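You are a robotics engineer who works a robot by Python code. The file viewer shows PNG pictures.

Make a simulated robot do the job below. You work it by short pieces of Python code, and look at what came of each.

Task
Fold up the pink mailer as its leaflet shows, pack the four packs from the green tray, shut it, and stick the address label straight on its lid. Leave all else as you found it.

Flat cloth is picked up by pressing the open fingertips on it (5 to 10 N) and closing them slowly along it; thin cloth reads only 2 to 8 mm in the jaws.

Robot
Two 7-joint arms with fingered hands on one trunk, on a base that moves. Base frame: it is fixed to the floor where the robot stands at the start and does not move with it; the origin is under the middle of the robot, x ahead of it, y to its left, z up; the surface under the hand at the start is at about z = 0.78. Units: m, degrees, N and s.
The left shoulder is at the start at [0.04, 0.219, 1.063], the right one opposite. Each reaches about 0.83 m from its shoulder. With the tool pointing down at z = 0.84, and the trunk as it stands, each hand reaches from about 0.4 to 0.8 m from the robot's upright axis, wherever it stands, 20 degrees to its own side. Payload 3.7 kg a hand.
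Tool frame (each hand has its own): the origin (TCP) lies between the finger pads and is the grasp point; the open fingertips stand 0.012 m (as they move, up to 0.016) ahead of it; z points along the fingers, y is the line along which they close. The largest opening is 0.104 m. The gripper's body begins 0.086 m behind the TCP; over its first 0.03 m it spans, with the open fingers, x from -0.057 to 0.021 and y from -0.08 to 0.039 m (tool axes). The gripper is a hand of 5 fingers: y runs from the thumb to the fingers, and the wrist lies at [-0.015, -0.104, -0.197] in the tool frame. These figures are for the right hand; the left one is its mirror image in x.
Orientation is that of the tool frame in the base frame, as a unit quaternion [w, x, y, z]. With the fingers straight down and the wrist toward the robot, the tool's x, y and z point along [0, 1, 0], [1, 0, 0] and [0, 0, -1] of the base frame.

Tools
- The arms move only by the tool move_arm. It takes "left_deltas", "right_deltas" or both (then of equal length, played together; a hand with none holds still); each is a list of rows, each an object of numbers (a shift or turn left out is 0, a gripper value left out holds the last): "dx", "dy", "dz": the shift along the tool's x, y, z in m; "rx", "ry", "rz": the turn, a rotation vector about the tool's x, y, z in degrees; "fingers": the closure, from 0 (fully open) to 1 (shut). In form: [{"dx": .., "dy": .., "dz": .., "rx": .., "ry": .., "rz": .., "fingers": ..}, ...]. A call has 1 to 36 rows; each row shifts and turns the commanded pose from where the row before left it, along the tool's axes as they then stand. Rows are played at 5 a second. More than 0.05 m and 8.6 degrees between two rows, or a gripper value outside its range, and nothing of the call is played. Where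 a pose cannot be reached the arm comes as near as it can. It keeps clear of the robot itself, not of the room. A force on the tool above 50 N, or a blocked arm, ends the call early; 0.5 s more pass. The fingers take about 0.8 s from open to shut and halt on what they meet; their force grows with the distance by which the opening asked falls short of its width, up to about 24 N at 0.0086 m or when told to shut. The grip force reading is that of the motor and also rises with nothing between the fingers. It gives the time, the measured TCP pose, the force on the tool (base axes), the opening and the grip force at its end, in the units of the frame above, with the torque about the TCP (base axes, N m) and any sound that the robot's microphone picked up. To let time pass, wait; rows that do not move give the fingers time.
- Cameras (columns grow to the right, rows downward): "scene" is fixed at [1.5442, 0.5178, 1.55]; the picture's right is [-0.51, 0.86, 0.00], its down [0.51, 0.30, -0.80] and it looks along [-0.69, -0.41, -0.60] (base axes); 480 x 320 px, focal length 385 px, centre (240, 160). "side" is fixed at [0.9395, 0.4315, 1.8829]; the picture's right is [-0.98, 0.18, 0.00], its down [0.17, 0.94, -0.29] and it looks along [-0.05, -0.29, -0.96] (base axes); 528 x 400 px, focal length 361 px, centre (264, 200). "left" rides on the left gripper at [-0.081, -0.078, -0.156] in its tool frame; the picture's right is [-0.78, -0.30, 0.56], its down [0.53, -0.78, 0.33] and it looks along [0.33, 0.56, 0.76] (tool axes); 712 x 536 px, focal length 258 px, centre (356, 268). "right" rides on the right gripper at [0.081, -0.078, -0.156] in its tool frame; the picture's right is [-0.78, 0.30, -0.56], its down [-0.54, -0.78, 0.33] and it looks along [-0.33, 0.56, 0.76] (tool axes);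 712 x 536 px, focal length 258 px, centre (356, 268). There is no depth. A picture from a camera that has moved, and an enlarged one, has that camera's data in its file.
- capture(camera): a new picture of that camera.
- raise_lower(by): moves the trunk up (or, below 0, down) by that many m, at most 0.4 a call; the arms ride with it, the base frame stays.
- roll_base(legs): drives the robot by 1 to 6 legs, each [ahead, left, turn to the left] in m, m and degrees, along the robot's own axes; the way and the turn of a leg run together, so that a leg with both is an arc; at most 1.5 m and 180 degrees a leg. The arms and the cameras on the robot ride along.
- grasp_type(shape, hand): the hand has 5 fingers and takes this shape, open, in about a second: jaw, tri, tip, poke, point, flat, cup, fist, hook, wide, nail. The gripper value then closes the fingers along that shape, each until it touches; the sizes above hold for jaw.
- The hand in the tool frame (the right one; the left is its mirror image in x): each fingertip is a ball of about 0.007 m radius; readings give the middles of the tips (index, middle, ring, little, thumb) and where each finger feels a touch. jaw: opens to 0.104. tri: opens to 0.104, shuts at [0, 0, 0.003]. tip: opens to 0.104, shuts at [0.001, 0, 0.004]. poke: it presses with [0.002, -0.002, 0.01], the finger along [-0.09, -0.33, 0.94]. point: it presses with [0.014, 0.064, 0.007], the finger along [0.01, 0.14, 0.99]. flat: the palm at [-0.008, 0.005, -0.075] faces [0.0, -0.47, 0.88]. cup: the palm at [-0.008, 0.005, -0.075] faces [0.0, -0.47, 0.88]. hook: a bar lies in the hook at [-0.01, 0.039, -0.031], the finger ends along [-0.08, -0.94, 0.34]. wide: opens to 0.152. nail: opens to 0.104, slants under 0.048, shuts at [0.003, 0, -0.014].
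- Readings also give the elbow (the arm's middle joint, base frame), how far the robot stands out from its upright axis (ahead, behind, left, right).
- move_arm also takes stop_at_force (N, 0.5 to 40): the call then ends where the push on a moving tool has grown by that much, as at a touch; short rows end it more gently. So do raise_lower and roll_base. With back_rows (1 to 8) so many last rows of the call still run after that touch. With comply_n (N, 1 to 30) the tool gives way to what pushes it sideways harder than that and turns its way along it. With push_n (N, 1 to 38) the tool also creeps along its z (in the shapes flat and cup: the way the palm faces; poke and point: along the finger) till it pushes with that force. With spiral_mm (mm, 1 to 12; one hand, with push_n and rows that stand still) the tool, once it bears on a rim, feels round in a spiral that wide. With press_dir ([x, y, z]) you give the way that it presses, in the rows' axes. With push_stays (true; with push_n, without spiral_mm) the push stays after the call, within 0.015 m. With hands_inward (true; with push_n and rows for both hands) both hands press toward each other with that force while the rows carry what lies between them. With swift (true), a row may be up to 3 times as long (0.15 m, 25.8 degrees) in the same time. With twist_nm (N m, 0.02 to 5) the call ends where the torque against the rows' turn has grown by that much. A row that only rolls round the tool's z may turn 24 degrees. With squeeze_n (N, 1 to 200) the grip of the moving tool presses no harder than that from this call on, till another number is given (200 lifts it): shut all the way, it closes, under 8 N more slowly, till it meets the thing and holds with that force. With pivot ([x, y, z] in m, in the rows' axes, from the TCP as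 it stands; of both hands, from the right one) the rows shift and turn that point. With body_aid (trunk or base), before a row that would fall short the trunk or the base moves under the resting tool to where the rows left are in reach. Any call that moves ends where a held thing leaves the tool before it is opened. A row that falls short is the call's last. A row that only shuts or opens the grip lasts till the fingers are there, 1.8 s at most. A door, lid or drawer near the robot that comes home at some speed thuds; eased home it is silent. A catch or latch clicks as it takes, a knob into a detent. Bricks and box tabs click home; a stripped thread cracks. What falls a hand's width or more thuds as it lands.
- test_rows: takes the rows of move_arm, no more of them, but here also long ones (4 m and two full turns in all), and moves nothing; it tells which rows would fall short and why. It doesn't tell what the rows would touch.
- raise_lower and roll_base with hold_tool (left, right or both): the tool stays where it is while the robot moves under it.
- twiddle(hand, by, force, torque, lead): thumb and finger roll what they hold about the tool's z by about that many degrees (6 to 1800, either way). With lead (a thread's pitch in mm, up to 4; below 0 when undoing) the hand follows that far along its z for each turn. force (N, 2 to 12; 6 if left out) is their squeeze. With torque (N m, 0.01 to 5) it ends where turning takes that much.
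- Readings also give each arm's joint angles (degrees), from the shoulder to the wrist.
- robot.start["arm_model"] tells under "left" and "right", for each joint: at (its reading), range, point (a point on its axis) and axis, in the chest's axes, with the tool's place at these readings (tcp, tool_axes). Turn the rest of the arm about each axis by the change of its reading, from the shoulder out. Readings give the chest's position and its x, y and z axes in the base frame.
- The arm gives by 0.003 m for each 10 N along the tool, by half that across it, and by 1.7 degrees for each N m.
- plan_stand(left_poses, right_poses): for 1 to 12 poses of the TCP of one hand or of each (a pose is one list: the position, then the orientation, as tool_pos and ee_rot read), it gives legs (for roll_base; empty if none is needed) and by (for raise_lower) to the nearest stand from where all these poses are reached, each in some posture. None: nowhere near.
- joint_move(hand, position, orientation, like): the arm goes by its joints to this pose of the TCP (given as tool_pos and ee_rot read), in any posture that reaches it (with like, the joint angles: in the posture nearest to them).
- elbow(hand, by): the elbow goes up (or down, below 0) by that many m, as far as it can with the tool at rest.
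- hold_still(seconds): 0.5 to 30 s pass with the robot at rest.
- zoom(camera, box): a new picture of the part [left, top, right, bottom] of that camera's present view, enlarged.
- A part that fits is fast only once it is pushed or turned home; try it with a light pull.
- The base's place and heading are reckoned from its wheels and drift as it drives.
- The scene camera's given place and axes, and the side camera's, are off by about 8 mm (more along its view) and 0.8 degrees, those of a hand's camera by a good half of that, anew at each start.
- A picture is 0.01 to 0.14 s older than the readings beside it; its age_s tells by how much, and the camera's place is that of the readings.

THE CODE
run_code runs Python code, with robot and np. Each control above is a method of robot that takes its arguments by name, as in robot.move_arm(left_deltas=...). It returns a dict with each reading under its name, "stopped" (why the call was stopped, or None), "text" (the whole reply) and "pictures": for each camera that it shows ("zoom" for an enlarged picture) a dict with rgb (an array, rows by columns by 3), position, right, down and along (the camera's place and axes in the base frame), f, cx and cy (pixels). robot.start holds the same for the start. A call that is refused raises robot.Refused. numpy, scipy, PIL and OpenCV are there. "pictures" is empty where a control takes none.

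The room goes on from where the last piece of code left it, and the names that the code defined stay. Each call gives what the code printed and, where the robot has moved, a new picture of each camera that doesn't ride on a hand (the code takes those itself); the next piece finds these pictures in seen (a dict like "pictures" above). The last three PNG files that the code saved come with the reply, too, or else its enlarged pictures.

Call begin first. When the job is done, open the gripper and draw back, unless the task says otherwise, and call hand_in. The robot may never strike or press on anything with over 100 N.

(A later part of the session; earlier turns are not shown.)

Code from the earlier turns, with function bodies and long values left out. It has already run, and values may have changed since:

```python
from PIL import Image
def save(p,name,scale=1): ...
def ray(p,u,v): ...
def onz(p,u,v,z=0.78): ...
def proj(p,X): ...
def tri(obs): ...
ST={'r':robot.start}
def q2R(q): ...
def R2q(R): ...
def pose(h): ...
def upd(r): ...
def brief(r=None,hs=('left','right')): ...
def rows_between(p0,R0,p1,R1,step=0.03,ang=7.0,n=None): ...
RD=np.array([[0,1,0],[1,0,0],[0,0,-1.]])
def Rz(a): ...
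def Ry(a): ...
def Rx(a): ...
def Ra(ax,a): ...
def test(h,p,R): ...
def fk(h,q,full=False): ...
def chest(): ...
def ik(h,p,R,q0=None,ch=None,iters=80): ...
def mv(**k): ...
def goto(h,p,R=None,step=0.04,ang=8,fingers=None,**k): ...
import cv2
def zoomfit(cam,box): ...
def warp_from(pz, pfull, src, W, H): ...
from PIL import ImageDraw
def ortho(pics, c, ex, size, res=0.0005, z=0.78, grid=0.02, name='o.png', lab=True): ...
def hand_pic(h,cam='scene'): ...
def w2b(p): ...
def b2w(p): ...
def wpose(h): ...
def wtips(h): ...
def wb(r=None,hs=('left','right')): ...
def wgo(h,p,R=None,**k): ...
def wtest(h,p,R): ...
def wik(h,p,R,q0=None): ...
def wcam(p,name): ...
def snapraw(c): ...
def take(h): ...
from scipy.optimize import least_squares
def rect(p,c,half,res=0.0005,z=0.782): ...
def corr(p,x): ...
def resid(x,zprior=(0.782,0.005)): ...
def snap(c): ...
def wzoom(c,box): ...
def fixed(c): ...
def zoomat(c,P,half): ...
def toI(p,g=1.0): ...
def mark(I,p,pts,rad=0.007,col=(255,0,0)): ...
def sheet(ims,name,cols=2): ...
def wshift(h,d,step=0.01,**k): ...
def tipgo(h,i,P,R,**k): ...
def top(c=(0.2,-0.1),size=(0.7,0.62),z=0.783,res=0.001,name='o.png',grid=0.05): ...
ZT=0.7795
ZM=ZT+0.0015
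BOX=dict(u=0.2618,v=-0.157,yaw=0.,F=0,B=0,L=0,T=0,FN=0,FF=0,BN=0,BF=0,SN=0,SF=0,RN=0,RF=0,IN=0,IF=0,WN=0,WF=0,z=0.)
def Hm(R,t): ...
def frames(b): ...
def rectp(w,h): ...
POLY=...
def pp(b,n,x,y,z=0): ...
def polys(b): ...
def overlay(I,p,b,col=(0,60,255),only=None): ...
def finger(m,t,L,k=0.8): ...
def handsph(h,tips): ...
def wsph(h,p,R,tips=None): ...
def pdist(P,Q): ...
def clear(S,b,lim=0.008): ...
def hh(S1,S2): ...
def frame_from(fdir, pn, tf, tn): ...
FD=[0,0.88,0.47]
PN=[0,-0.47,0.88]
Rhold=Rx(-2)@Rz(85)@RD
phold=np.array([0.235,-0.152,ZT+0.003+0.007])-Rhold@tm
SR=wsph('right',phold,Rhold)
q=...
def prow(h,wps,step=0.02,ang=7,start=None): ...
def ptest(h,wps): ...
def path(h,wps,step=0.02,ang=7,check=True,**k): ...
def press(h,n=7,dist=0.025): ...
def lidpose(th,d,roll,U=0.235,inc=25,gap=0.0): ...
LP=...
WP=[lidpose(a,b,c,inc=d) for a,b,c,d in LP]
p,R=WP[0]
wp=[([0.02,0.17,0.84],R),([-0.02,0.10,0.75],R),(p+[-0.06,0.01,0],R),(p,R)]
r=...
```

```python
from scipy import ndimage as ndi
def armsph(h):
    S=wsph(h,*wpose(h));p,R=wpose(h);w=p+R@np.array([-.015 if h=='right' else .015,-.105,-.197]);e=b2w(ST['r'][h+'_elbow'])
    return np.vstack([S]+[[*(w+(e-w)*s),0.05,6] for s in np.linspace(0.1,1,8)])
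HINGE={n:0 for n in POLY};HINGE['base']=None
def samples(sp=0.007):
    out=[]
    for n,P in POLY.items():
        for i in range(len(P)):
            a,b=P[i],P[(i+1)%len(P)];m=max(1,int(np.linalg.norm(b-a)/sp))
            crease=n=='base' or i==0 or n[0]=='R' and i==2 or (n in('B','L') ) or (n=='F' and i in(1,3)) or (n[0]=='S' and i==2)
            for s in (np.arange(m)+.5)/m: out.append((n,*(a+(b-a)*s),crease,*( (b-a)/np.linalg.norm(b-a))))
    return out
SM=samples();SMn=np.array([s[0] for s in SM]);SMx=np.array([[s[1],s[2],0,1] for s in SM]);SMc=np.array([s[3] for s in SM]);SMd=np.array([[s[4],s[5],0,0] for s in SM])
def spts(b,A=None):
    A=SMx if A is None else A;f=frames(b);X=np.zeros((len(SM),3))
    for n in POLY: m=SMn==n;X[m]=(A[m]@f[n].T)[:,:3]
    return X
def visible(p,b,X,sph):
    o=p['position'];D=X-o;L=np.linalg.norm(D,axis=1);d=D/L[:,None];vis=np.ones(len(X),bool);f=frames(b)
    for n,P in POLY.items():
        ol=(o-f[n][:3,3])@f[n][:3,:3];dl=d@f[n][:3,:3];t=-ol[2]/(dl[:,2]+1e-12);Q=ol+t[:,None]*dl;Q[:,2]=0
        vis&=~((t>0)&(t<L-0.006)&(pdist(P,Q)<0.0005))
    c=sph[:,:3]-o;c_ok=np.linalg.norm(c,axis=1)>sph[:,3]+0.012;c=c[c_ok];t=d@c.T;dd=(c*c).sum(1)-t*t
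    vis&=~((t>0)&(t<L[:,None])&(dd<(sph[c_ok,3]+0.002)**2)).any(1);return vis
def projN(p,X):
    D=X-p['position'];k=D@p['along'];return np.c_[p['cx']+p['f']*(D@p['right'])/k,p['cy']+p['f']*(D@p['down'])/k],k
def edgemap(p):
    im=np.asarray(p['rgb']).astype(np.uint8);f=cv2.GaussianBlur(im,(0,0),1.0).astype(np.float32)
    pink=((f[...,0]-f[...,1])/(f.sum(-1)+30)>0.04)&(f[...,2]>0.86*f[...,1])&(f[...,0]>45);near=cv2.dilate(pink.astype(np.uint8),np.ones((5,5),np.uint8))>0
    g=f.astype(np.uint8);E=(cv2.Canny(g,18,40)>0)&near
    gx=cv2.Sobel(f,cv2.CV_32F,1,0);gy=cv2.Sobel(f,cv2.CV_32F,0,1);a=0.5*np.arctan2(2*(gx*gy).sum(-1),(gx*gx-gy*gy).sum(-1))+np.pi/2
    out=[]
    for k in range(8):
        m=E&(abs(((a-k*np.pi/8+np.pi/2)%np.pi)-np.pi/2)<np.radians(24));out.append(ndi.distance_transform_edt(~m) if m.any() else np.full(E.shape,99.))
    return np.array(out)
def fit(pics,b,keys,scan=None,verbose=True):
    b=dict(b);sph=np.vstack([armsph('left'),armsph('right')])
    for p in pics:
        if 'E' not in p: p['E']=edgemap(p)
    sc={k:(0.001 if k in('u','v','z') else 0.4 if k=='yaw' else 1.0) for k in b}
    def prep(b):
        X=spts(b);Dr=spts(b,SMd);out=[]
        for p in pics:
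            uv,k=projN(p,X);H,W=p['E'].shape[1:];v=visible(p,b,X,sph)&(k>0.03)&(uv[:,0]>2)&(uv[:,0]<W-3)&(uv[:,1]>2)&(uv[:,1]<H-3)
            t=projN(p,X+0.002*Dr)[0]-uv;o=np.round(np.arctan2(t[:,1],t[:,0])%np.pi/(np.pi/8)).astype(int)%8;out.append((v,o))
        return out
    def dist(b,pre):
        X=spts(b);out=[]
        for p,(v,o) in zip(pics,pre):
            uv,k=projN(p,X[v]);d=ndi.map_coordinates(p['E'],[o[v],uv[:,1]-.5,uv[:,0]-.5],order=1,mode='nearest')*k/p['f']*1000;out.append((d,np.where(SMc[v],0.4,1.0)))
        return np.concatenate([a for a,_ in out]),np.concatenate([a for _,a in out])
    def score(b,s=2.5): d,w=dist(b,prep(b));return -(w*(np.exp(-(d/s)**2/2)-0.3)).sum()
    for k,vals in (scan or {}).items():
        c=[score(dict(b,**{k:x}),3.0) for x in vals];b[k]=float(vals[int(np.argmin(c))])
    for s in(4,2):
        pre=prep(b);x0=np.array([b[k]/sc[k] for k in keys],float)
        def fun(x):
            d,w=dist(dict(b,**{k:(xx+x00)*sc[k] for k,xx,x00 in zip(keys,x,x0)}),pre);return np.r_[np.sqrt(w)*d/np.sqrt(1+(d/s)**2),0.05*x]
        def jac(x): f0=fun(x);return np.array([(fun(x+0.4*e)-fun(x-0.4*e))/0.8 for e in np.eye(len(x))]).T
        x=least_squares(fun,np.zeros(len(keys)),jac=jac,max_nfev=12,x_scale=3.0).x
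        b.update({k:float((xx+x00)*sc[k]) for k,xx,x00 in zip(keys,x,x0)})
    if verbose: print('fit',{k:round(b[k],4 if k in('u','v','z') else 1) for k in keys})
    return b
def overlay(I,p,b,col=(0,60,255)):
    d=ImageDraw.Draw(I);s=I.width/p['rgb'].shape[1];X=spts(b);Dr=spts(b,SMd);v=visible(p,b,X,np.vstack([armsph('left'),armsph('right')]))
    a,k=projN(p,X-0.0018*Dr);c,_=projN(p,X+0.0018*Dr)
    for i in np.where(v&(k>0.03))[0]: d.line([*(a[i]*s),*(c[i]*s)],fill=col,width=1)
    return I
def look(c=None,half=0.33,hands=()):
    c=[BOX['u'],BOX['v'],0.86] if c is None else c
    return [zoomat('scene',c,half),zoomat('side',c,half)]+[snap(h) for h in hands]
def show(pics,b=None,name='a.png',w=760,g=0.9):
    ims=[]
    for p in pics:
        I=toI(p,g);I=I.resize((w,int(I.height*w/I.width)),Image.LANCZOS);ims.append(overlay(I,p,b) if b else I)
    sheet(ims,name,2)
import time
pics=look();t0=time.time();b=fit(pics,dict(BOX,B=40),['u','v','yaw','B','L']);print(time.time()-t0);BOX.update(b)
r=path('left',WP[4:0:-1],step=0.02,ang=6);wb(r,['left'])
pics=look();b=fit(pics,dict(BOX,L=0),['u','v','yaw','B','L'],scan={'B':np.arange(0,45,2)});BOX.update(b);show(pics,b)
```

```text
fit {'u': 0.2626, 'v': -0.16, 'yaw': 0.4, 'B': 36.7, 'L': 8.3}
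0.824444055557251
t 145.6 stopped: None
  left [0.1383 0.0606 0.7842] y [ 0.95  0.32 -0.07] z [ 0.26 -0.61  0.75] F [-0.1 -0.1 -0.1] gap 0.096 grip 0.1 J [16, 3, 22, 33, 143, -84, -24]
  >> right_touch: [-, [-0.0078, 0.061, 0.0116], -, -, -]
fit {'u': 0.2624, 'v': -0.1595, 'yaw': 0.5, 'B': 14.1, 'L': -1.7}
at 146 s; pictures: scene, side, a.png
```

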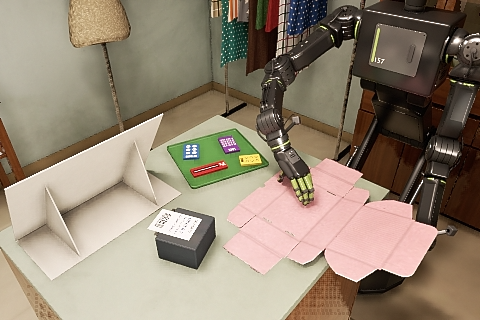

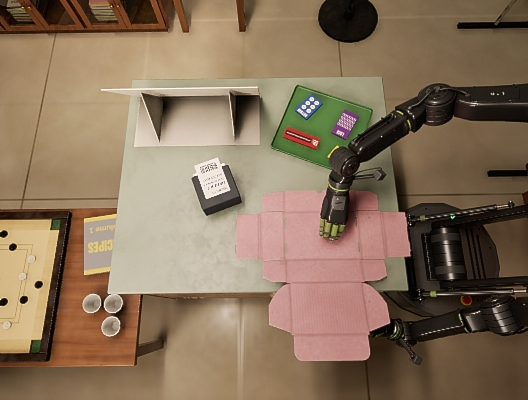

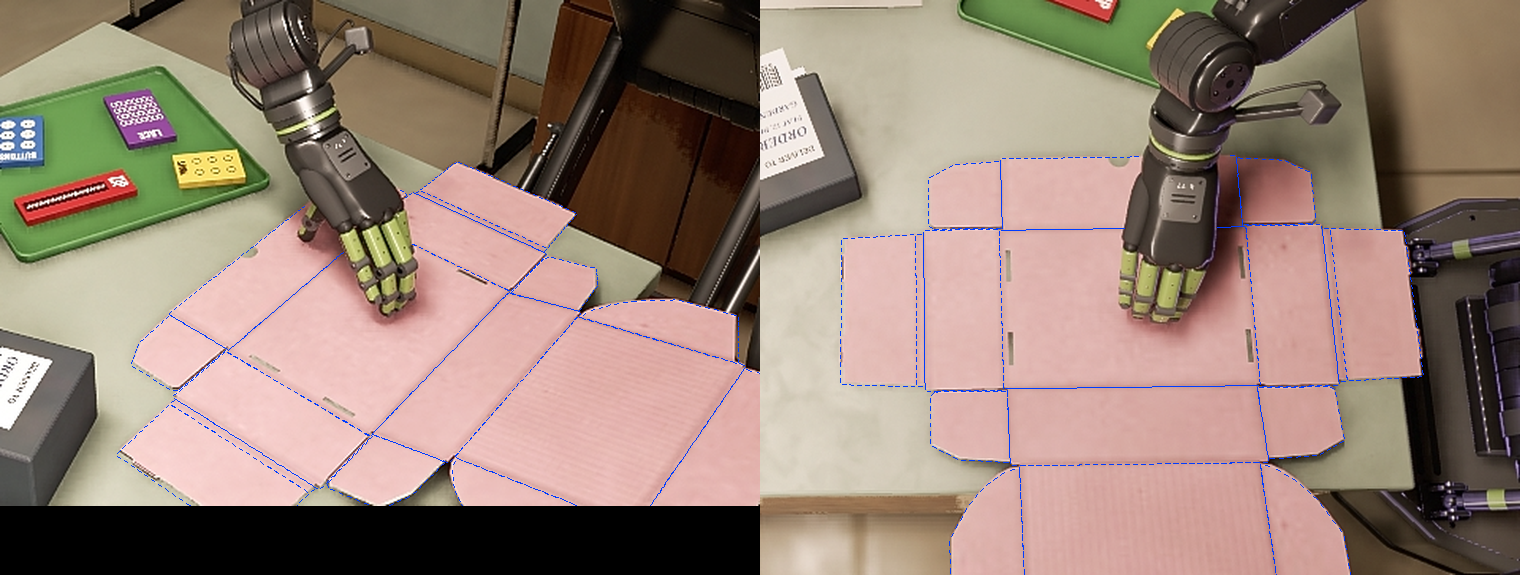

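```python
print(ST['r']['left_fingertips'])
def repress(h,n):
    R=wpose(h)[1];return mv(**{h+'_deltas':[{}]*5},push_n=n,push_stays=True,press_dir=[float(x) for x in R.T@[0,0,-1]])
repress('right',14)
def lp(th):
    T=[0,10,20,32,45,60,80,100,115,125,140];return lidpose(th,np.interp(th,T,[.18,.175,.17,.16,.15,.14,.13,.125,.125,.125,.125]),np.interp(th,T,[42,50,58,66,75,88,102,115,125,130,135]),inc=np.interp(th,T,[17,19,21,23,25,25,25,25,25,25,25]))
r=path('left',[lp(t) for t in(10,20,32,45,60,70,80,90)],step=0.012,ang=5,stop_at_force=9);wb(r)
pics=look();b=fit(pics,dict(BOX,B=83,L=8),['u','v','yaw','B','L'],scan={'B':np.arange(70,100,2)});BOX.update(b);show(pics,b)
```

```text
[[-0.0123, 0.0956, -0.0239], [0.0098, 0.1068, -0.0187], [0.0329, 0.0969, -0.0244], [0.055, 0.0755, -0.0362], [-0.0412, 0.0566, -0.0468]]
STOP stopped in row 10 (left hand): the force on the tool changed by as much as was asked; the commanded pose now lies on the row's line, as far along as t
t 153.5 stopped: stopped in row 10 (left hand): the force on the tool changed by as much as was asked; the commanded pose now lies on the row's line, as far along as the tool got
  left [0.1333 0.0233 0.8556] y [0.96 0.25 0.14] z [ 0.17 -0.88  0.44] F [-0.3  1.  -1.6] gap 0.096 grip 0.1 J [5, 6, 14, 70, 132, -66, -21]
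  right [ 0.2216 -0.2104  0.7937] y [ 0.09  1.   -0.  ] z [ 0.01 -0.   -1.  ] F [-1.4 -4.3 13.5] gap 0.0968 grip 0.1 J [65, 17, -70, 55, 95, -64, -59]
  >> left_touch: [[-0.0148, 0.0958, -0.0189], -, -, -, -]
  >> right_touch: [-, [-0.0076, 0.0634, 0.0117], -, -, -]
fit {'u': 0.2626, 'v': -0.1604, 'yaw': 0.9, 'B': 68.2, 'L': 7.3}
at 154 s; pictures: scene, side, a.png
```

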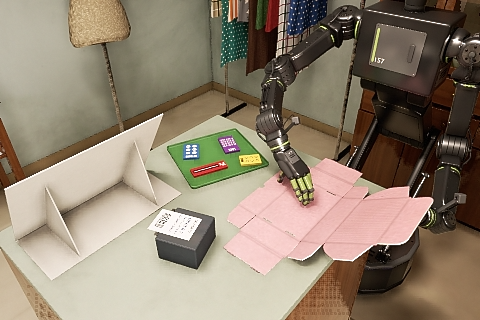

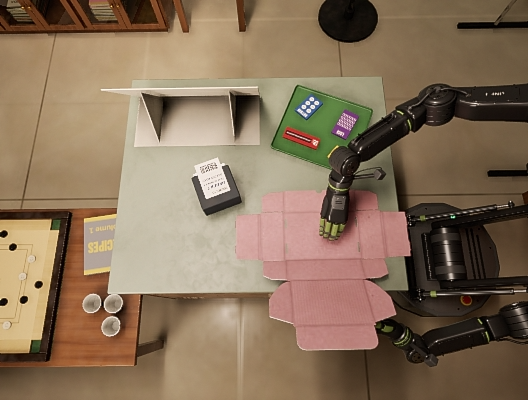

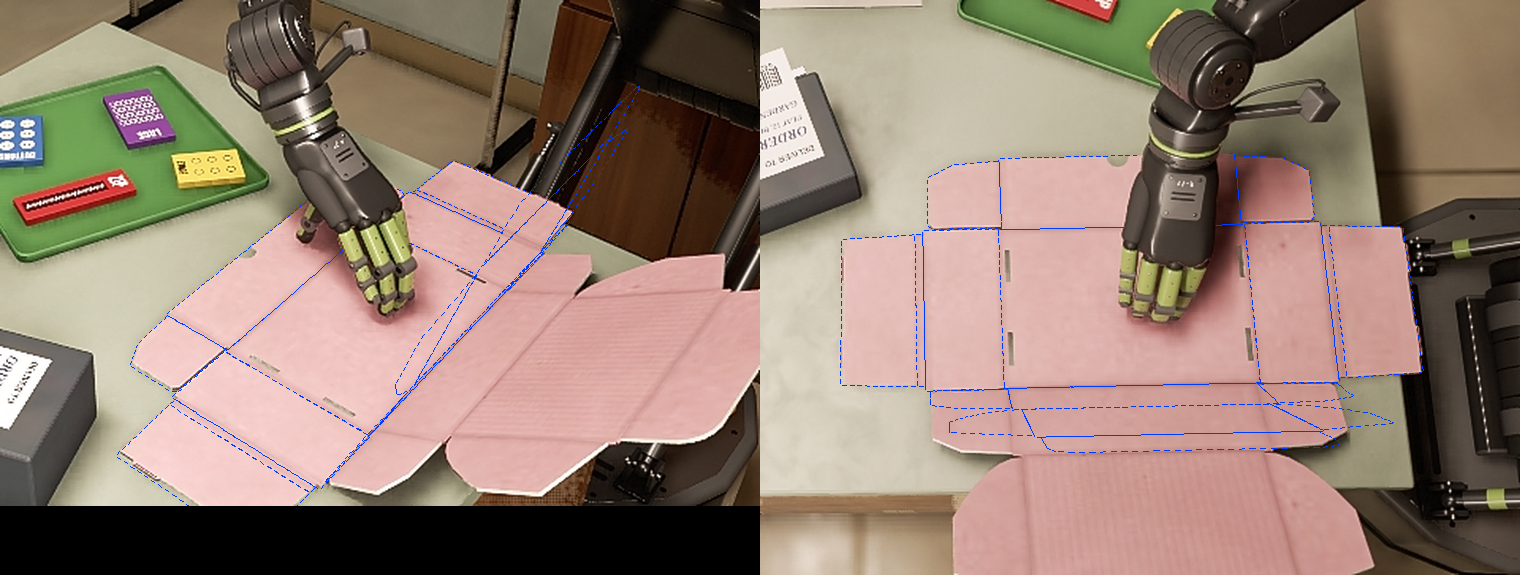

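```python
r=path('left',[lp(t) for t in(45,60,70,80,90)],step=0.008,ang=4,stop_at_force=18);wb(r)
pics=look();b=fit(pics,dict(BOX,B=83,L=8),['u','v','yaw','B','L'],scan={'B':np.arange(30,100,2)});BOX.update(b);show(pics,b)
```

```text
t 161.4 stopped: None
  left [ 0.129  -0.097   0.8931] y [0.99 0.03 0.16] z [ 0.08 -0.95 -0.31] F [-1.2  1.8  0.3] gap 0.096 grip 0.0 J [7, 28, -16, 108, 78, -34, 24]
  right [ 0.2211 -0.2105  0.7943] y [ 0.09  1.   -0.  ] z [ 0.01 -0.   -1.  ] F [-1.5 -4.1 13.1] gap 0.0967 grip 0.1 J [65, 17, -70, 55, 95, -64, -59]
  >> left_touch: [-, [0.0085, 0.1067, -0.0142], -, -, -]
  >> right_touch: [-, [-0.0077, 0.0621, 0.0112], -, -, -]
fit {'u': 0.2625, 'v': -0.1598, 'yaw': 0.8, 'B': 82.3, 'L': 9.5}
at 162 s; pictures: scene, side, a.png
```

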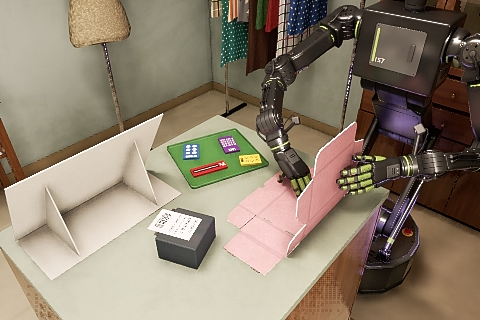

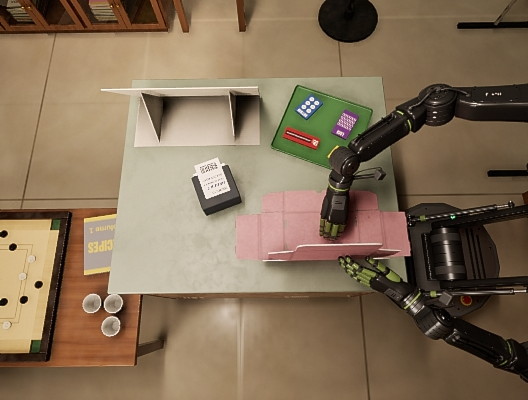

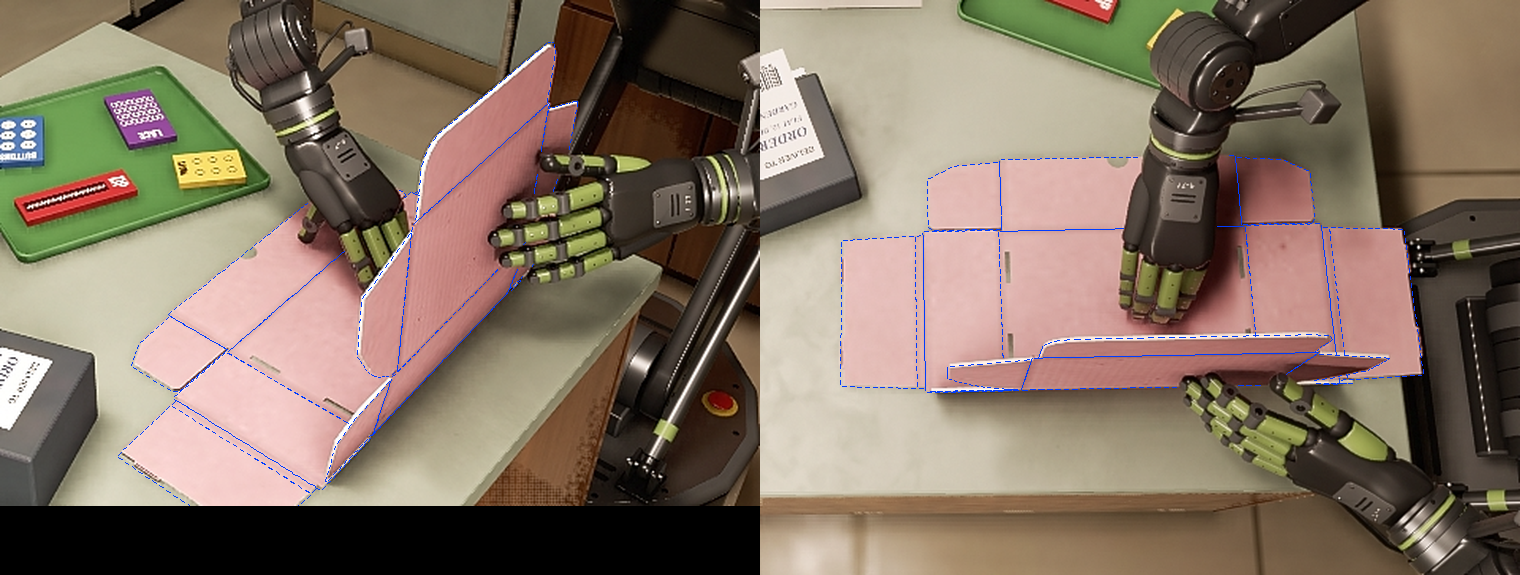

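```python
def lp2(th,d=0.095,gap=0): return lidpose(th,d,np.interp(th,[80,100,115,125],[102,115,122,128]),gap=gap)
r=path('left',[lp2(95,0.11),lp2(103),lp2(114)],step=0.008,ang=4,stop_at_force=18);wb(r,['left'])
pics=look();b=fit(pics,dict(BOX,B=110,L=5),['u','v','yaw','B','L']);p1=pics[1];b1=b
r=path('left',[lp2(100),lp2(85),lp2(72)],step=0.02,ang=6);wb(r,['left'])
pics=look();b=fit(pics,dict(BOX,B=88,L=0),['u','v','yaw','B','L'],scan={'B':np.arange(70,100,2)});BOX.update(b);show(pics,b)
```

```text
t 166.4 stopped: None
  left [ 0.1277 -0.1398  0.8611] y [1.   0.01 0.09] z [ 0.06 -0.85 -0.52] F [0.8 1.4 1.1] gap 0.096 grip 0.0 J [11, 22, -21, 110, 49, -46, 42]
  >> left_touch: [[-0.0118, 0.0942, -0.0157], [0.0113, 0.106, -0.0135], -, -, -]
  >> right_touch: [-, [-0.008, 0.0625, 0.0112], -, -, -]
fit {'u': 0.2621, 'v': -0.1595, 'yaw': 0.8, 'B': 112.4, 'L': 3.4}
t 170.1 stopped: None
  left [ 0.1343 -0.0698  0.8477] y [0.97 0.06 0.25] z [ 0.11 -0.98 -0.18] F [-0.4  0.2  0.1] gap 0.0 grip 0.1 J [3, 21, -9, 94, 107, -39, -13]
  >> right_touch: [-, [-0.0081, 0.0615, 0.0103], -, -, -]
fit {'u': 0.2624, 'v': -0.1596, 'yaw': 0.8, 'B': 74.1, 'L': 0.0}
at 170 s; pictures: scene, side, a.png
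```

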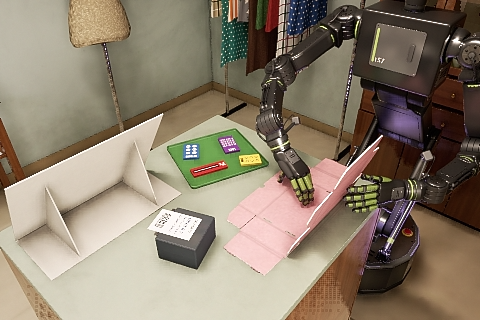

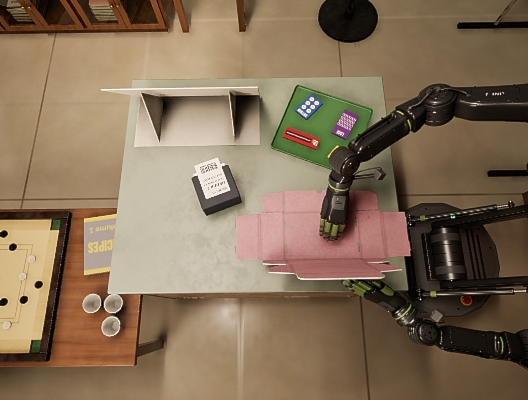

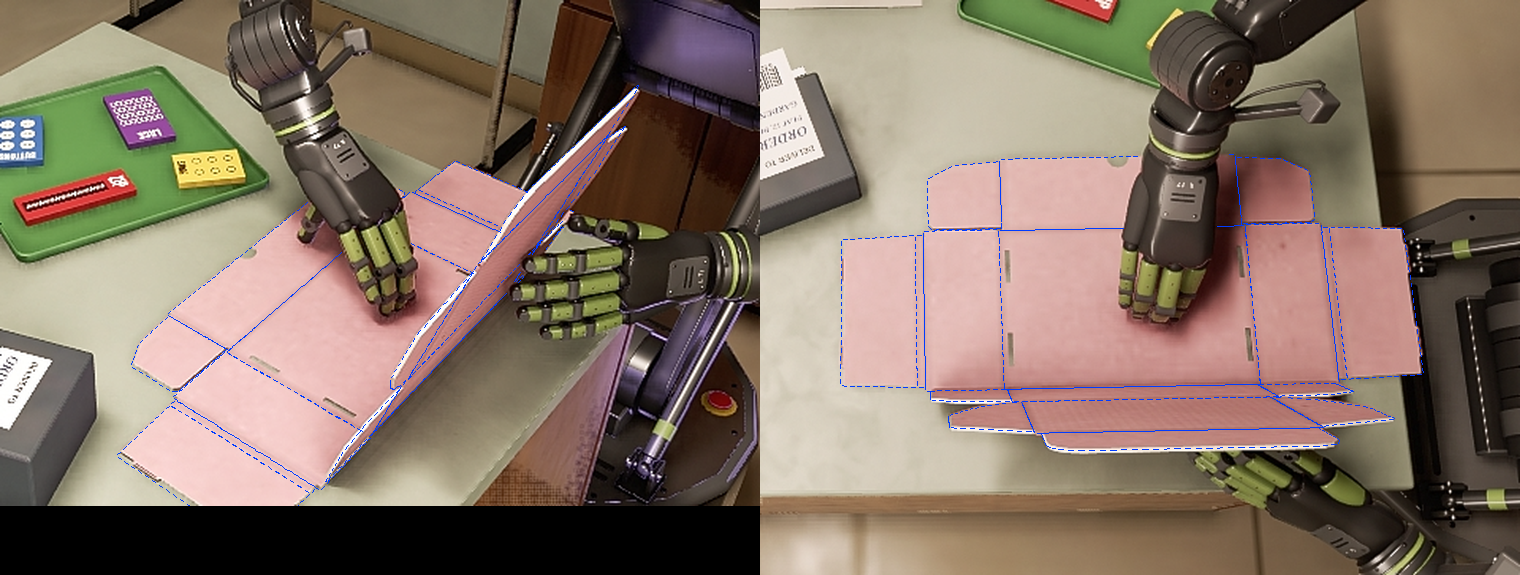

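```python
path('left',[lp2(60,0.12)],step=0.02)
wshift('right',[0,-0.02,0.05],step=0.02)
upd(robot.grasp_type(shape='flat',hand='right'));mv(right_deltas=[{},{}])
Rhold=Rx(4)@Rz(85)@RD;tm=np.array(ST['r']['right_fingertips'][1]);phold=np.array([0.235,-0.175,ZT+0.003+0.007])-Rhold@tm
print(clear(wsph('right',phold,Rhold),dict(BOX,B=136,L=4),0.02))
path('right',[(phold+[0,0,0.04],Rhold),(phold+[0,0,0.012],Rhold)],step=0.03)
r=press('right',11);wb(r);print(wtips('right'))
pics=look();b=fit(pics,dict(BOX),['u','v','yaw','B','L']);BOX.update(b);show(pics,b)
for th in(125,135): 
    p,R=lp2(th);print(wik('left',p,R)[:2],clear(wsph('left',p,R),dict(BOX,B=th)),hh(wsph('left',p,R),wsph('right',*wpose('right'))))
```

```text
['base:index:1', 'base:middle:0', 'base:ring:3', 'base:little:12', 'table:middle:3']
t 181.4 stopped: None
  left [ 0.1348 -0.041   0.8486] y [0.94 0.1  0.32] z [ 0.16 -0.97 -0.16] F [ 0.4 -0.1  0.2] gap 0.0 grip 0.1 J [1, 19, -3, 92, 112, -43, -22]
  right [ 0.2138 -0.2784  0.7553] y [0.09 0.99 0.1 ] z [ 0.01  0.1  -1.  ] F [-1.1 -2.9  8.3] gap 0.0 grip 0.0 J [58, 25, -64, 53, 102, -64, -74]
  >> right_touch: [-, [-0.0105, 0.1078, -0.0167], [-0.0326, 0.0971, -0.0172], -, -]
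[[ 0.2098 -0.1826  0.7923]
 [ 0.2338 -0.1733  0.7876]
 [ 0.2549 -0.1862  0.7899]
 [ 0.2742 -0.2121  0.798 ]
 [ 0.177  -0.2231  0.8075]]
fit {'u': 0.2627, 'v': -0.1591, 'yaw': 0.8, 'B': 73.1, 'L': 1.5}
(array([ 16.2003,  23.0798, -29.2519, 111.3982,  37.3413, -49.8484,  54.9622]), np.float64(1.3185039633475853e-16)) ['B:ring:7', 'L:index:6', 'L:middle:1', 'L:ring:7'] ring-middle:72
(array([ 17.4709,  19.5748, -31.3901, 111.0643,  30.7865, -53.9835,  62.3154]), np.float64(2.0343654771343037e-16)) ['B:ring:3', 'L:middle:1', 'L:ring:3'] ring-middle:56
at 181 s; pictures: scene, side, a.png
```

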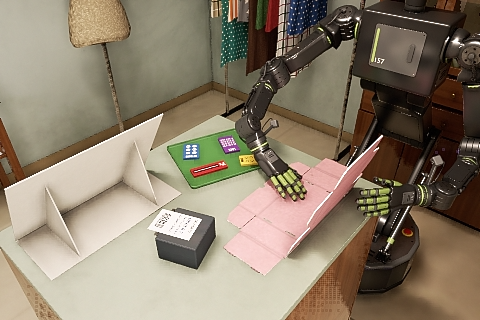

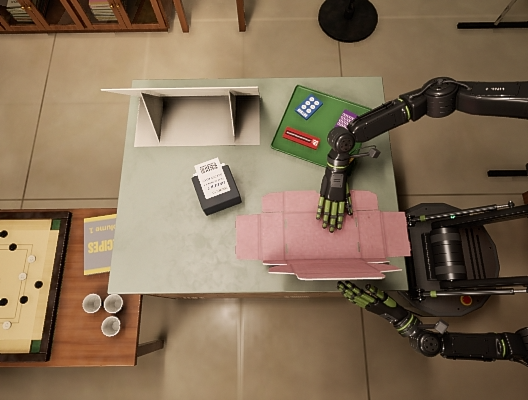

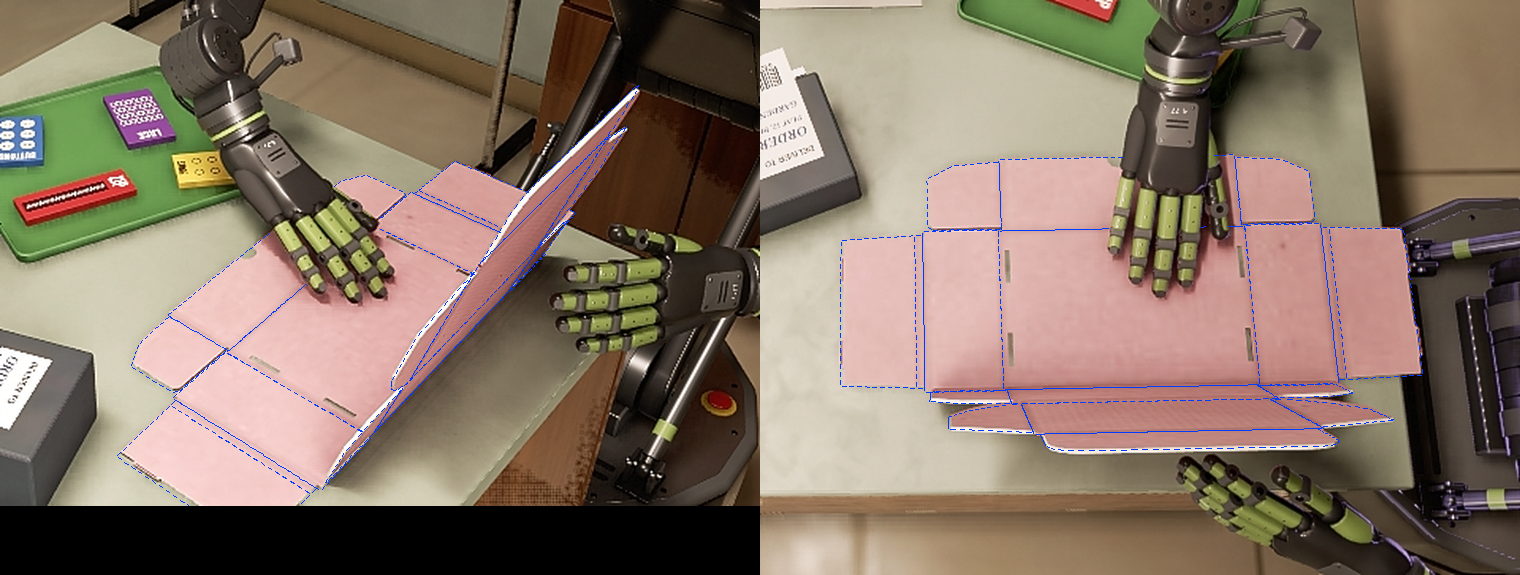

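```python
r=path('left',[lp2(t) for t in(72,85,100,112,122,132)],step=0.008,ang=4,stop_at_force=18);wb(r)
pics=look();b=fit(pics,dict(BOX,B=129,L=4),['u','v','yaw','B','L']);show(pics,b,'b.png',w=560)
r=path('left',[lp2(t) for t in(120,105,90,72)],step=0.02,ang=6);wb(r,['left'])
pics=look();b=fit(pics,dict(BOX,B=88,L=0),['u','v','yaw','B','L'],scan={'B':np.arange(70,100,2)});BOX.update(b);show(pics,b,w=560)
```

```text
t 187.3 stopped: None
  left [ 0.1303 -0.1689  0.8528] y [1.   0.07 0.01] z [ 0.07 -0.78 -0.62] F [-0.1  2.2  1.5] gap 0.0958 grip 0.1 J [15, 17, -27, 112, 32, -55, 56]
  right [ 0.2136 -0.2769  0.7559] y [0.08 0.99 0.11] z [ 0.01  0.11 -0.99] F [-0.5 -0.2 11.1] gap 0.0 grip 0.0 J [58, 25, -64, 53, 102, -64, -75]
  >> left_touch: [-, [0.0108, 0.1058, -0.0145], -, -, -]
  >> right_touch: [-, [-0.0103, 0.1055, -0.0145], -, -, -]
fit {'u': 0.2615, 'v': -0.1601, 'yaw': 0.9, 'B': 129.9, 'L': -0.1}
t 190.1 stopped: None
  left [ 0.1317 -0.0708  0.8465] y [0.97 0.05 0.24] z [ 0.1  -0.98 -0.18] F [-0.6 -0.1 -0.6] gap 0.0958 grip 0.1 J [3, 24, -12, 94, 111, -36, -14]
  >> right_touch: [-, [-0.0111, 0.1059, -0.015], -, -, -]
fit {'u': 0.262, 'v': -0.1595, 'yaw': 1.1, 'B': 85.4, 'L': 2.8}
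at 190 s; pictures: scene, side, b.png, a.png
```

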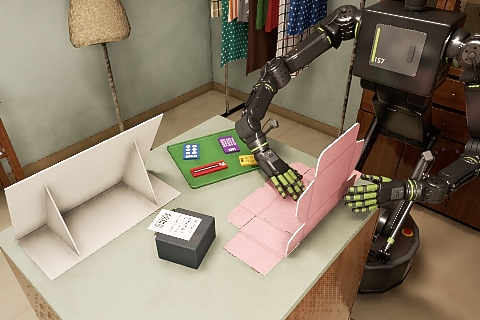

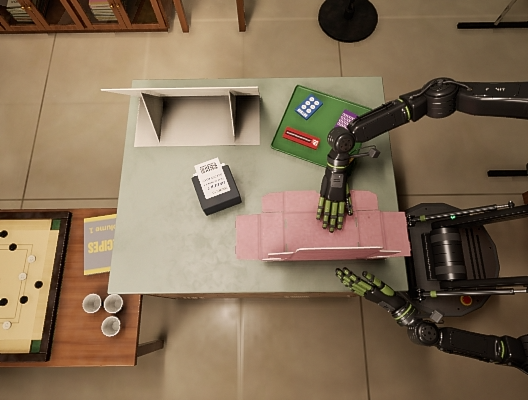

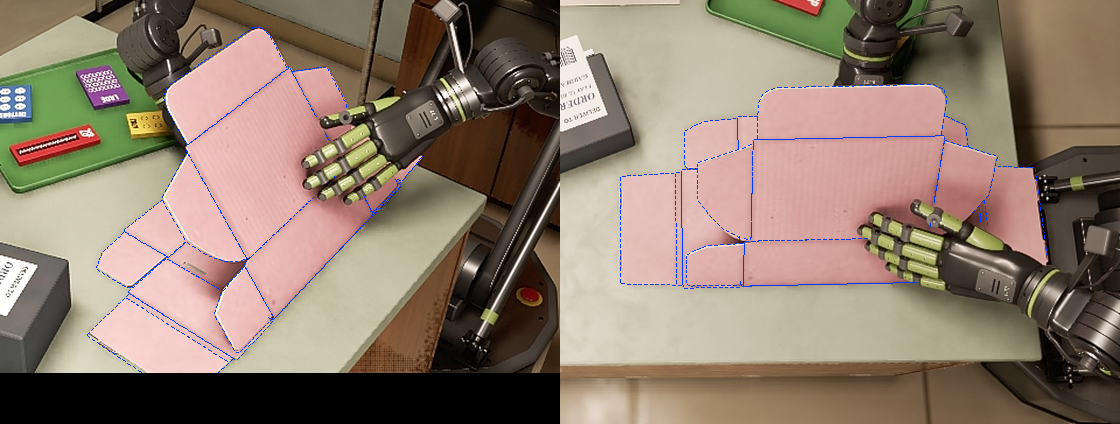

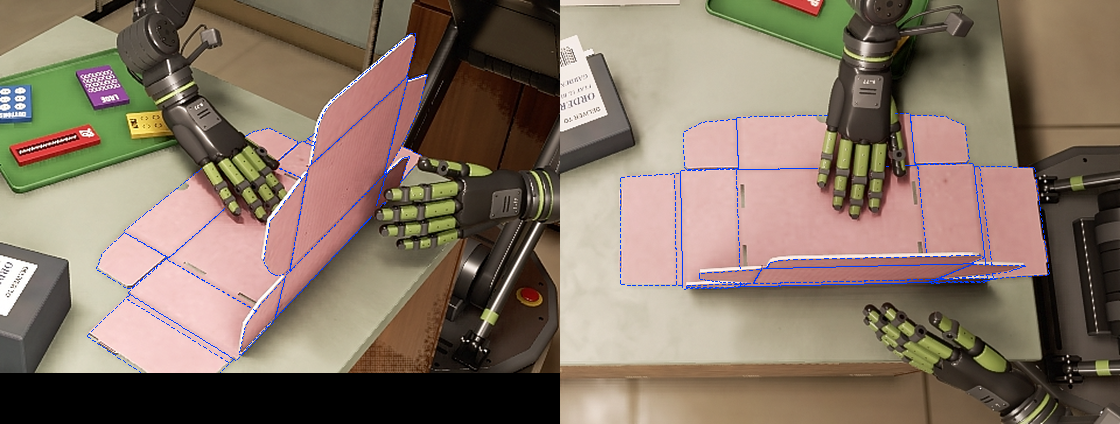

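```python
wshift('right',[0,-0.03,0.07],step=0.02)
p,R=wpose('left');path('left',[([0.02,0.08,0.90],R),([-0.02,0.22,0.95],Rz(-20)@Ry(-40)@RD)],step=0.04)
upd(robot.grasp_type(shape='jaw',hand='right'));upd(robot.grasp_type(shape='jaw',hand='left'))
mv(right_deltas=[{'fingers':0.3},{}])
pics=look(c=[0.26,-0.14,0.9],half=0.36);b=fit(pics,dict(BOX),['u','v','yaw','B','L','T']);BOX.update(b);show(pics,b,w=560)
G=pp(BOX,'T',-0.03,0.045);print(G)
Rg=Rz(90+BOX['yaw'])@RD
def moved(P,R,c1,yaw1,b=None):
    b=b or BOX;Q=Rz(yaw1-b['yaw']);c0=np.array([b['u'],b['v'],0]);return np.array([c1[0],c1[1],0])+Q@(P-c0),Q@R
WPm=[(G+[0,-0.08,0.06],Rg),(G+[0,0,0.06],Rg),(G,Rg)]+[moved(G,Rg,(0.08,-0.06),a) for a in(0,-30,-60,-90)]+[moved(G,Rg,(0.062,-0.085),-90)]
q=None
for p,R in WPm: q,e,ea,el=wik('right',p,R,q);print(p,q.round(),round(e,3),round(ea,1))
print(ptest('right',WPm));wb()
```

```text
fit {'u': 0.2612, 'v': -0.1666, 'yaw': 2.0, 'B': 83.3, 'L': 4.2, 'T': -2.5}
[ 0.2279 -0.0741  1.0422]
[ 0.2279 -0.1541  1.1022] [ 98.   3. -64.  36. 104. -91. -54.] 0.0 0.0
[ 0.2279 -0.0741  1.1022] [102. -15. -55.  11.  94. -90. -61.] 0.003 0.3
[ 0.2279 -0.0741  1.0422] [ 94.  -9. -62.  27.  98. -85. -56.] 0.0 0.0
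[0.05   0.0337 1.0422] [ 93.  -4. -75.  78.  96. -68.  -9.] 0.0 0.0
[0.1008 0.0361 1.0422] [ 98.  -4. -81.  77.  81. -66.  24.] 0.0 0.0
[0.1461 0.0128 1.0422] [102.  -6. -86.  74.  71. -73.  54.] 0.0 0.0
[ 0.1737 -0.03    1.0422] [106.  -7. -93.  71.  71. -83.  80.] 0.0 0.0
[ 0.1557 -0.055   1.0422] [109.  -2. -94.  81.  72. -84.  84.] 0.0 0.0
right hand would fall short: row 9 (row 9: the arm is stretched; short by 0.008 m and 0.0 degrees; another posture of the arm reaches the last pose; with body_aid the robot looks for a place from which the rows are in reach)
t 197.9 stopped: None
  left [-0.0212  0.2212  0.9491] y [ 0.72 -0.26  0.65] z [ 0.61 -0.22 -0.76] F [ 0.2 -0.4  0.1] gap 0.0951 grip 0.0 J [-43, 32, 55, 130, 103, -45, -44]
  right [ 0.2127 -0.3072  0.8209] y [0.08 0.99 0.07] z [ 0.    0.07 -1.  ] F [ 0.6  0.4 -0.4] gap 0.0711 grip 0.1 J [63, 30, -63, 61, 101, -71, -67]
at 200 s; pictures: scene, side, a.png
```

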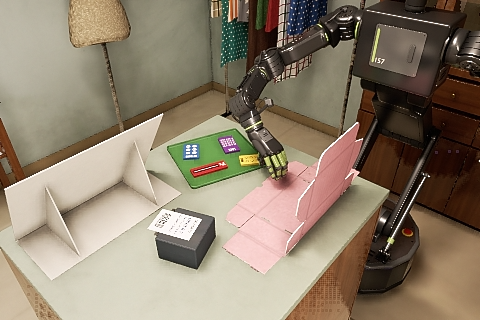

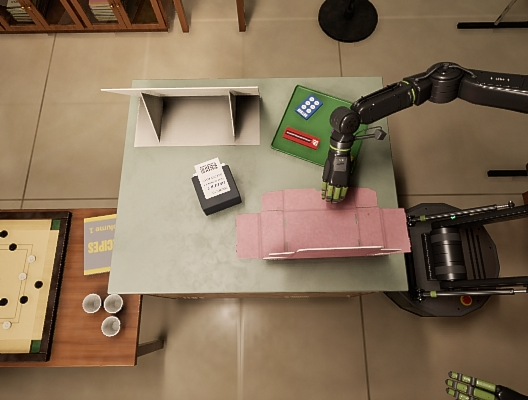

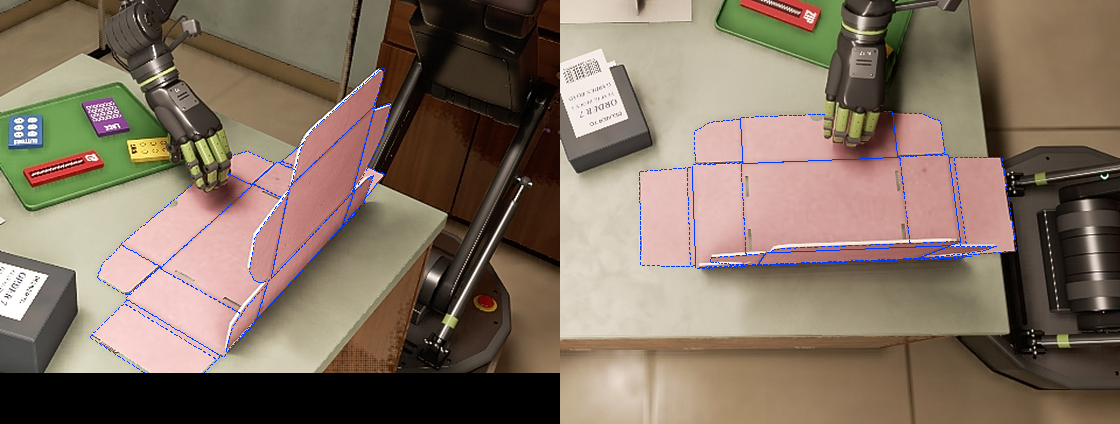

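```python
wgo('right',[0.17,-0.32,0.98],Rz(90)@RD)
upd(robot.raise_lower(by=0.05))
G=pp(BOX,'T',-0.055,0.043);Rg=Rz(90+BOX['yaw'])@RD
print(G)
r=path('right',[(G+[0,-0.16,0.055],Rg),(G+[0,0,0.055],Rg)],step=0.03)
z=snap('right');pics=look(c=[0.24,-0.1,0.98],half=0.2);b=fit(pics,dict(BOX),['B','L','T']);print(pp(b,'T',-0.055,0.043));show(pics,b,w=560);wb()
```

```text
[ 0.2029 -0.0751  1.0402]
fit {'B': 83.2, 'L': 4.3, 'T': -2.5}
[ 0.203  -0.0752  1.0402]
t 208.9 stopped: None
  left [-0.0214  0.222   0.9995] y [ 0.72 -0.26  0.65] z [ 0.61 -0.22 -0.76] F [-0.1 -0.4  0.1] gap 0.0951 grip 0.2 J [-44, 32, 55, 130, 103, -45, -45]
  right [ 0.2019 -0.0756  1.0969] y [-0.03  1.    0.  ] z [-0.  0. -1.] F [-0.6  0.5  0.3] gap 0.0711 grip 0.1 J [92, 0, -68, 47, 103, -80, -44]
at 209 s; pictures: scene, side, a.png
```

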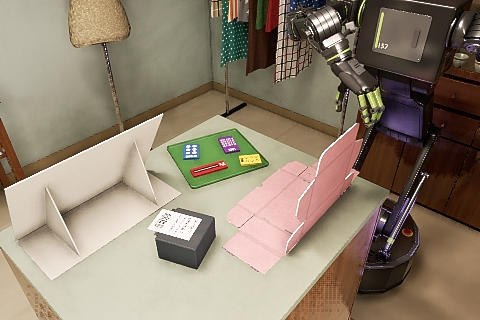

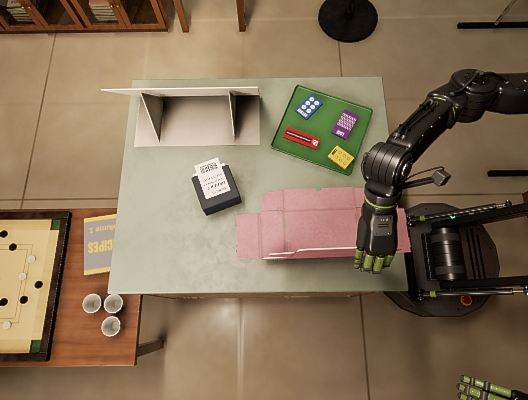

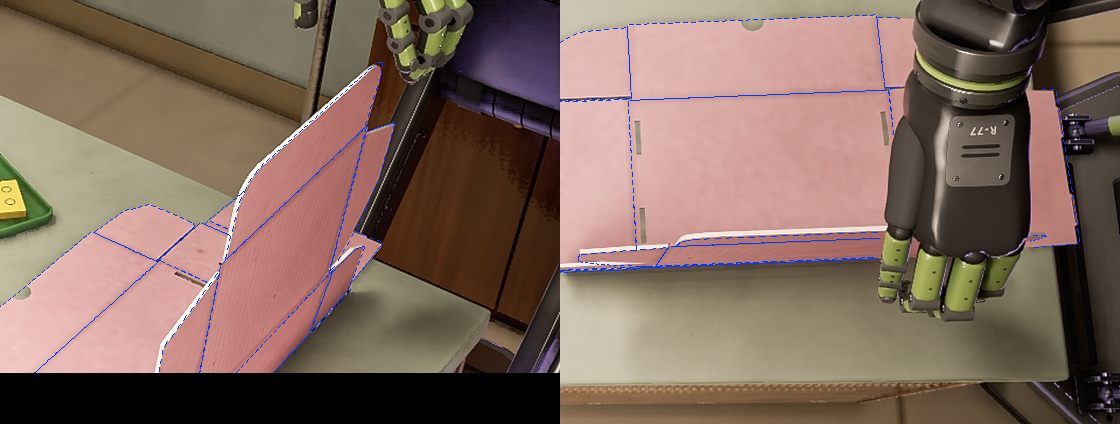

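```python
r=path('right',[(G,Rg)],step=0.015)
mv(right_deltas=[{'fingers':0.6},{'fingers':0.8},{'fingers':0.88},{}]);r=mv(right_deltas=[{'fingers':1.0},{},{}],squeeze_n=12);wb(r,['right'])
B0=dict(BOX);G0,Rg0=wpose('right')
def mvd(c,yaw,dz=0.001): p,R=moved(G0,Rg0,c,yaw,B0);return p+[0,0,dz],R
r=path('right',[mvd((0.22,-0.12),2),mvd((0.09,-0.075),0)],step=0.012);wb(r,['right'])
BOX.update(u=0.09,v=-0.075,yaw=0)
pics=look(half=0.38);b=fit(pics,dict(BOX),['u','v','yaw','B','L'],scan={'u':np.arange(0.07,0.12,0.003),'v':np.arange(-0.11,-0.05,0.003),'yaw':np.arange(-8,8,1.)});BOX.update(b);show(pics,b,w=560)
```

```text
t 216.9 stopped: None
  right [ 0.2039 -0.0749  1.0397] y [-0.03  1.   -0.  ] z [ 0. -0. -1.] F [-0.1  0.5  0.3] gap 0.0 grip 12.2 J [86, 1, -69, 49, 100, -77, -46]
  >> right_touch: [[0.0071, 0.0021, 0.0049], [-0.0103, 0.0006, 0.0027], [-0.0263, -0.0012, 0.0001], [-0.0423, -0.0022, -0.0132], [-0.0003, -0.0023, 0.0033]]
t 221.7 stopped: None
  right [0.0349 0.0168 1.0405] y [-0.  1. -0.] z [ 0. -0. -1.] F [-0.3 -0.4 -0.7] gap 0.0 grip 11.9 J [85, 1, -76, 88, 87, -66, -5]
  >> right_touch: [[0.0067, 0.0017, 0.0049], [-0.0101, -0.0012, 0.0027], [-0.0267, -0.0025, -0.0001], [-0.0421, -0.0025, -0.0117], [-0.0008, -0.0018, 0.0038]]
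fit {'u': 0.0775, 'v': -0.0852, 'yaw': -6.9, 'B': 82.4, 'L': 4.9}
at 222 s; pictures: scene, side, a.png
```

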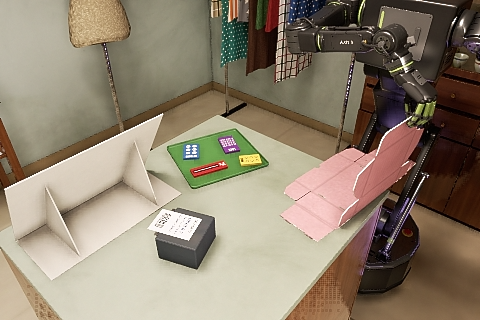

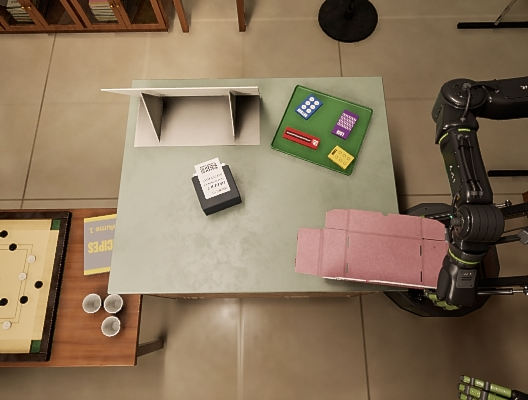

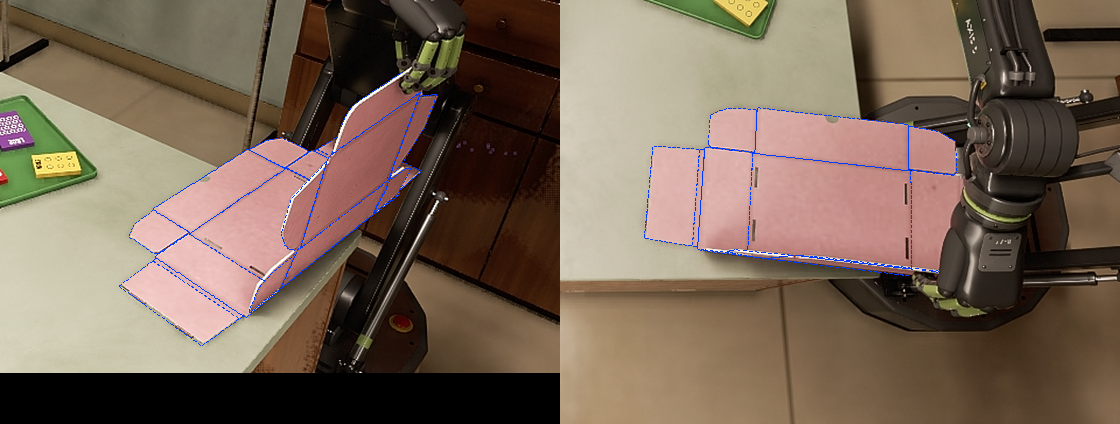

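```python
B0=dict(BOX);G0,Rg0=wpose('right')
r=path('right',[mvd((0.072,-0.068),a,0) for a in(-10,-25,-40,-55,-70,-90)],step=0.01,ang=4);wb(r,['right'])
BOX.update(u=0.072,v=-0.068,yaw=-90)
pics=look(half=0.38);b=fit(pics,dict(BOX),['u','v','yaw','B','L'],scan={'yaw':np.arange(-100,-80,1.),'u':np.arange(0.05,0.10,0.003),'v':np.arange(-0.09,-0.04,0.003)});BOX.update(b);show(pics,b,w=660)
```

```text
t 229.0 stopped: None
  right [ 0.169  -0.0125  1.0406] y [ 0.99  0.12 -0.01] z [-0.01  0.   -1.  ] F [0.6 1.1 0.3] gap 0.0 grip 12.1 J [98, -7, -92, 73, 63, -80, 77]
  >> right_touch: [[0.0069, 0.0022, 0.0035], [-0.0101, -0.0002, 0.0026], [-0.026, -0.0022, 0.0013], -, [-0.001, -0.0013, 0.0036]]
fit {'u': 0.0742, 'v': -0.0692, 'yaw': -88.7, 'B': 82.4, 'L': 5.3}
at 229 s; pictures: scene, side, a.png
```

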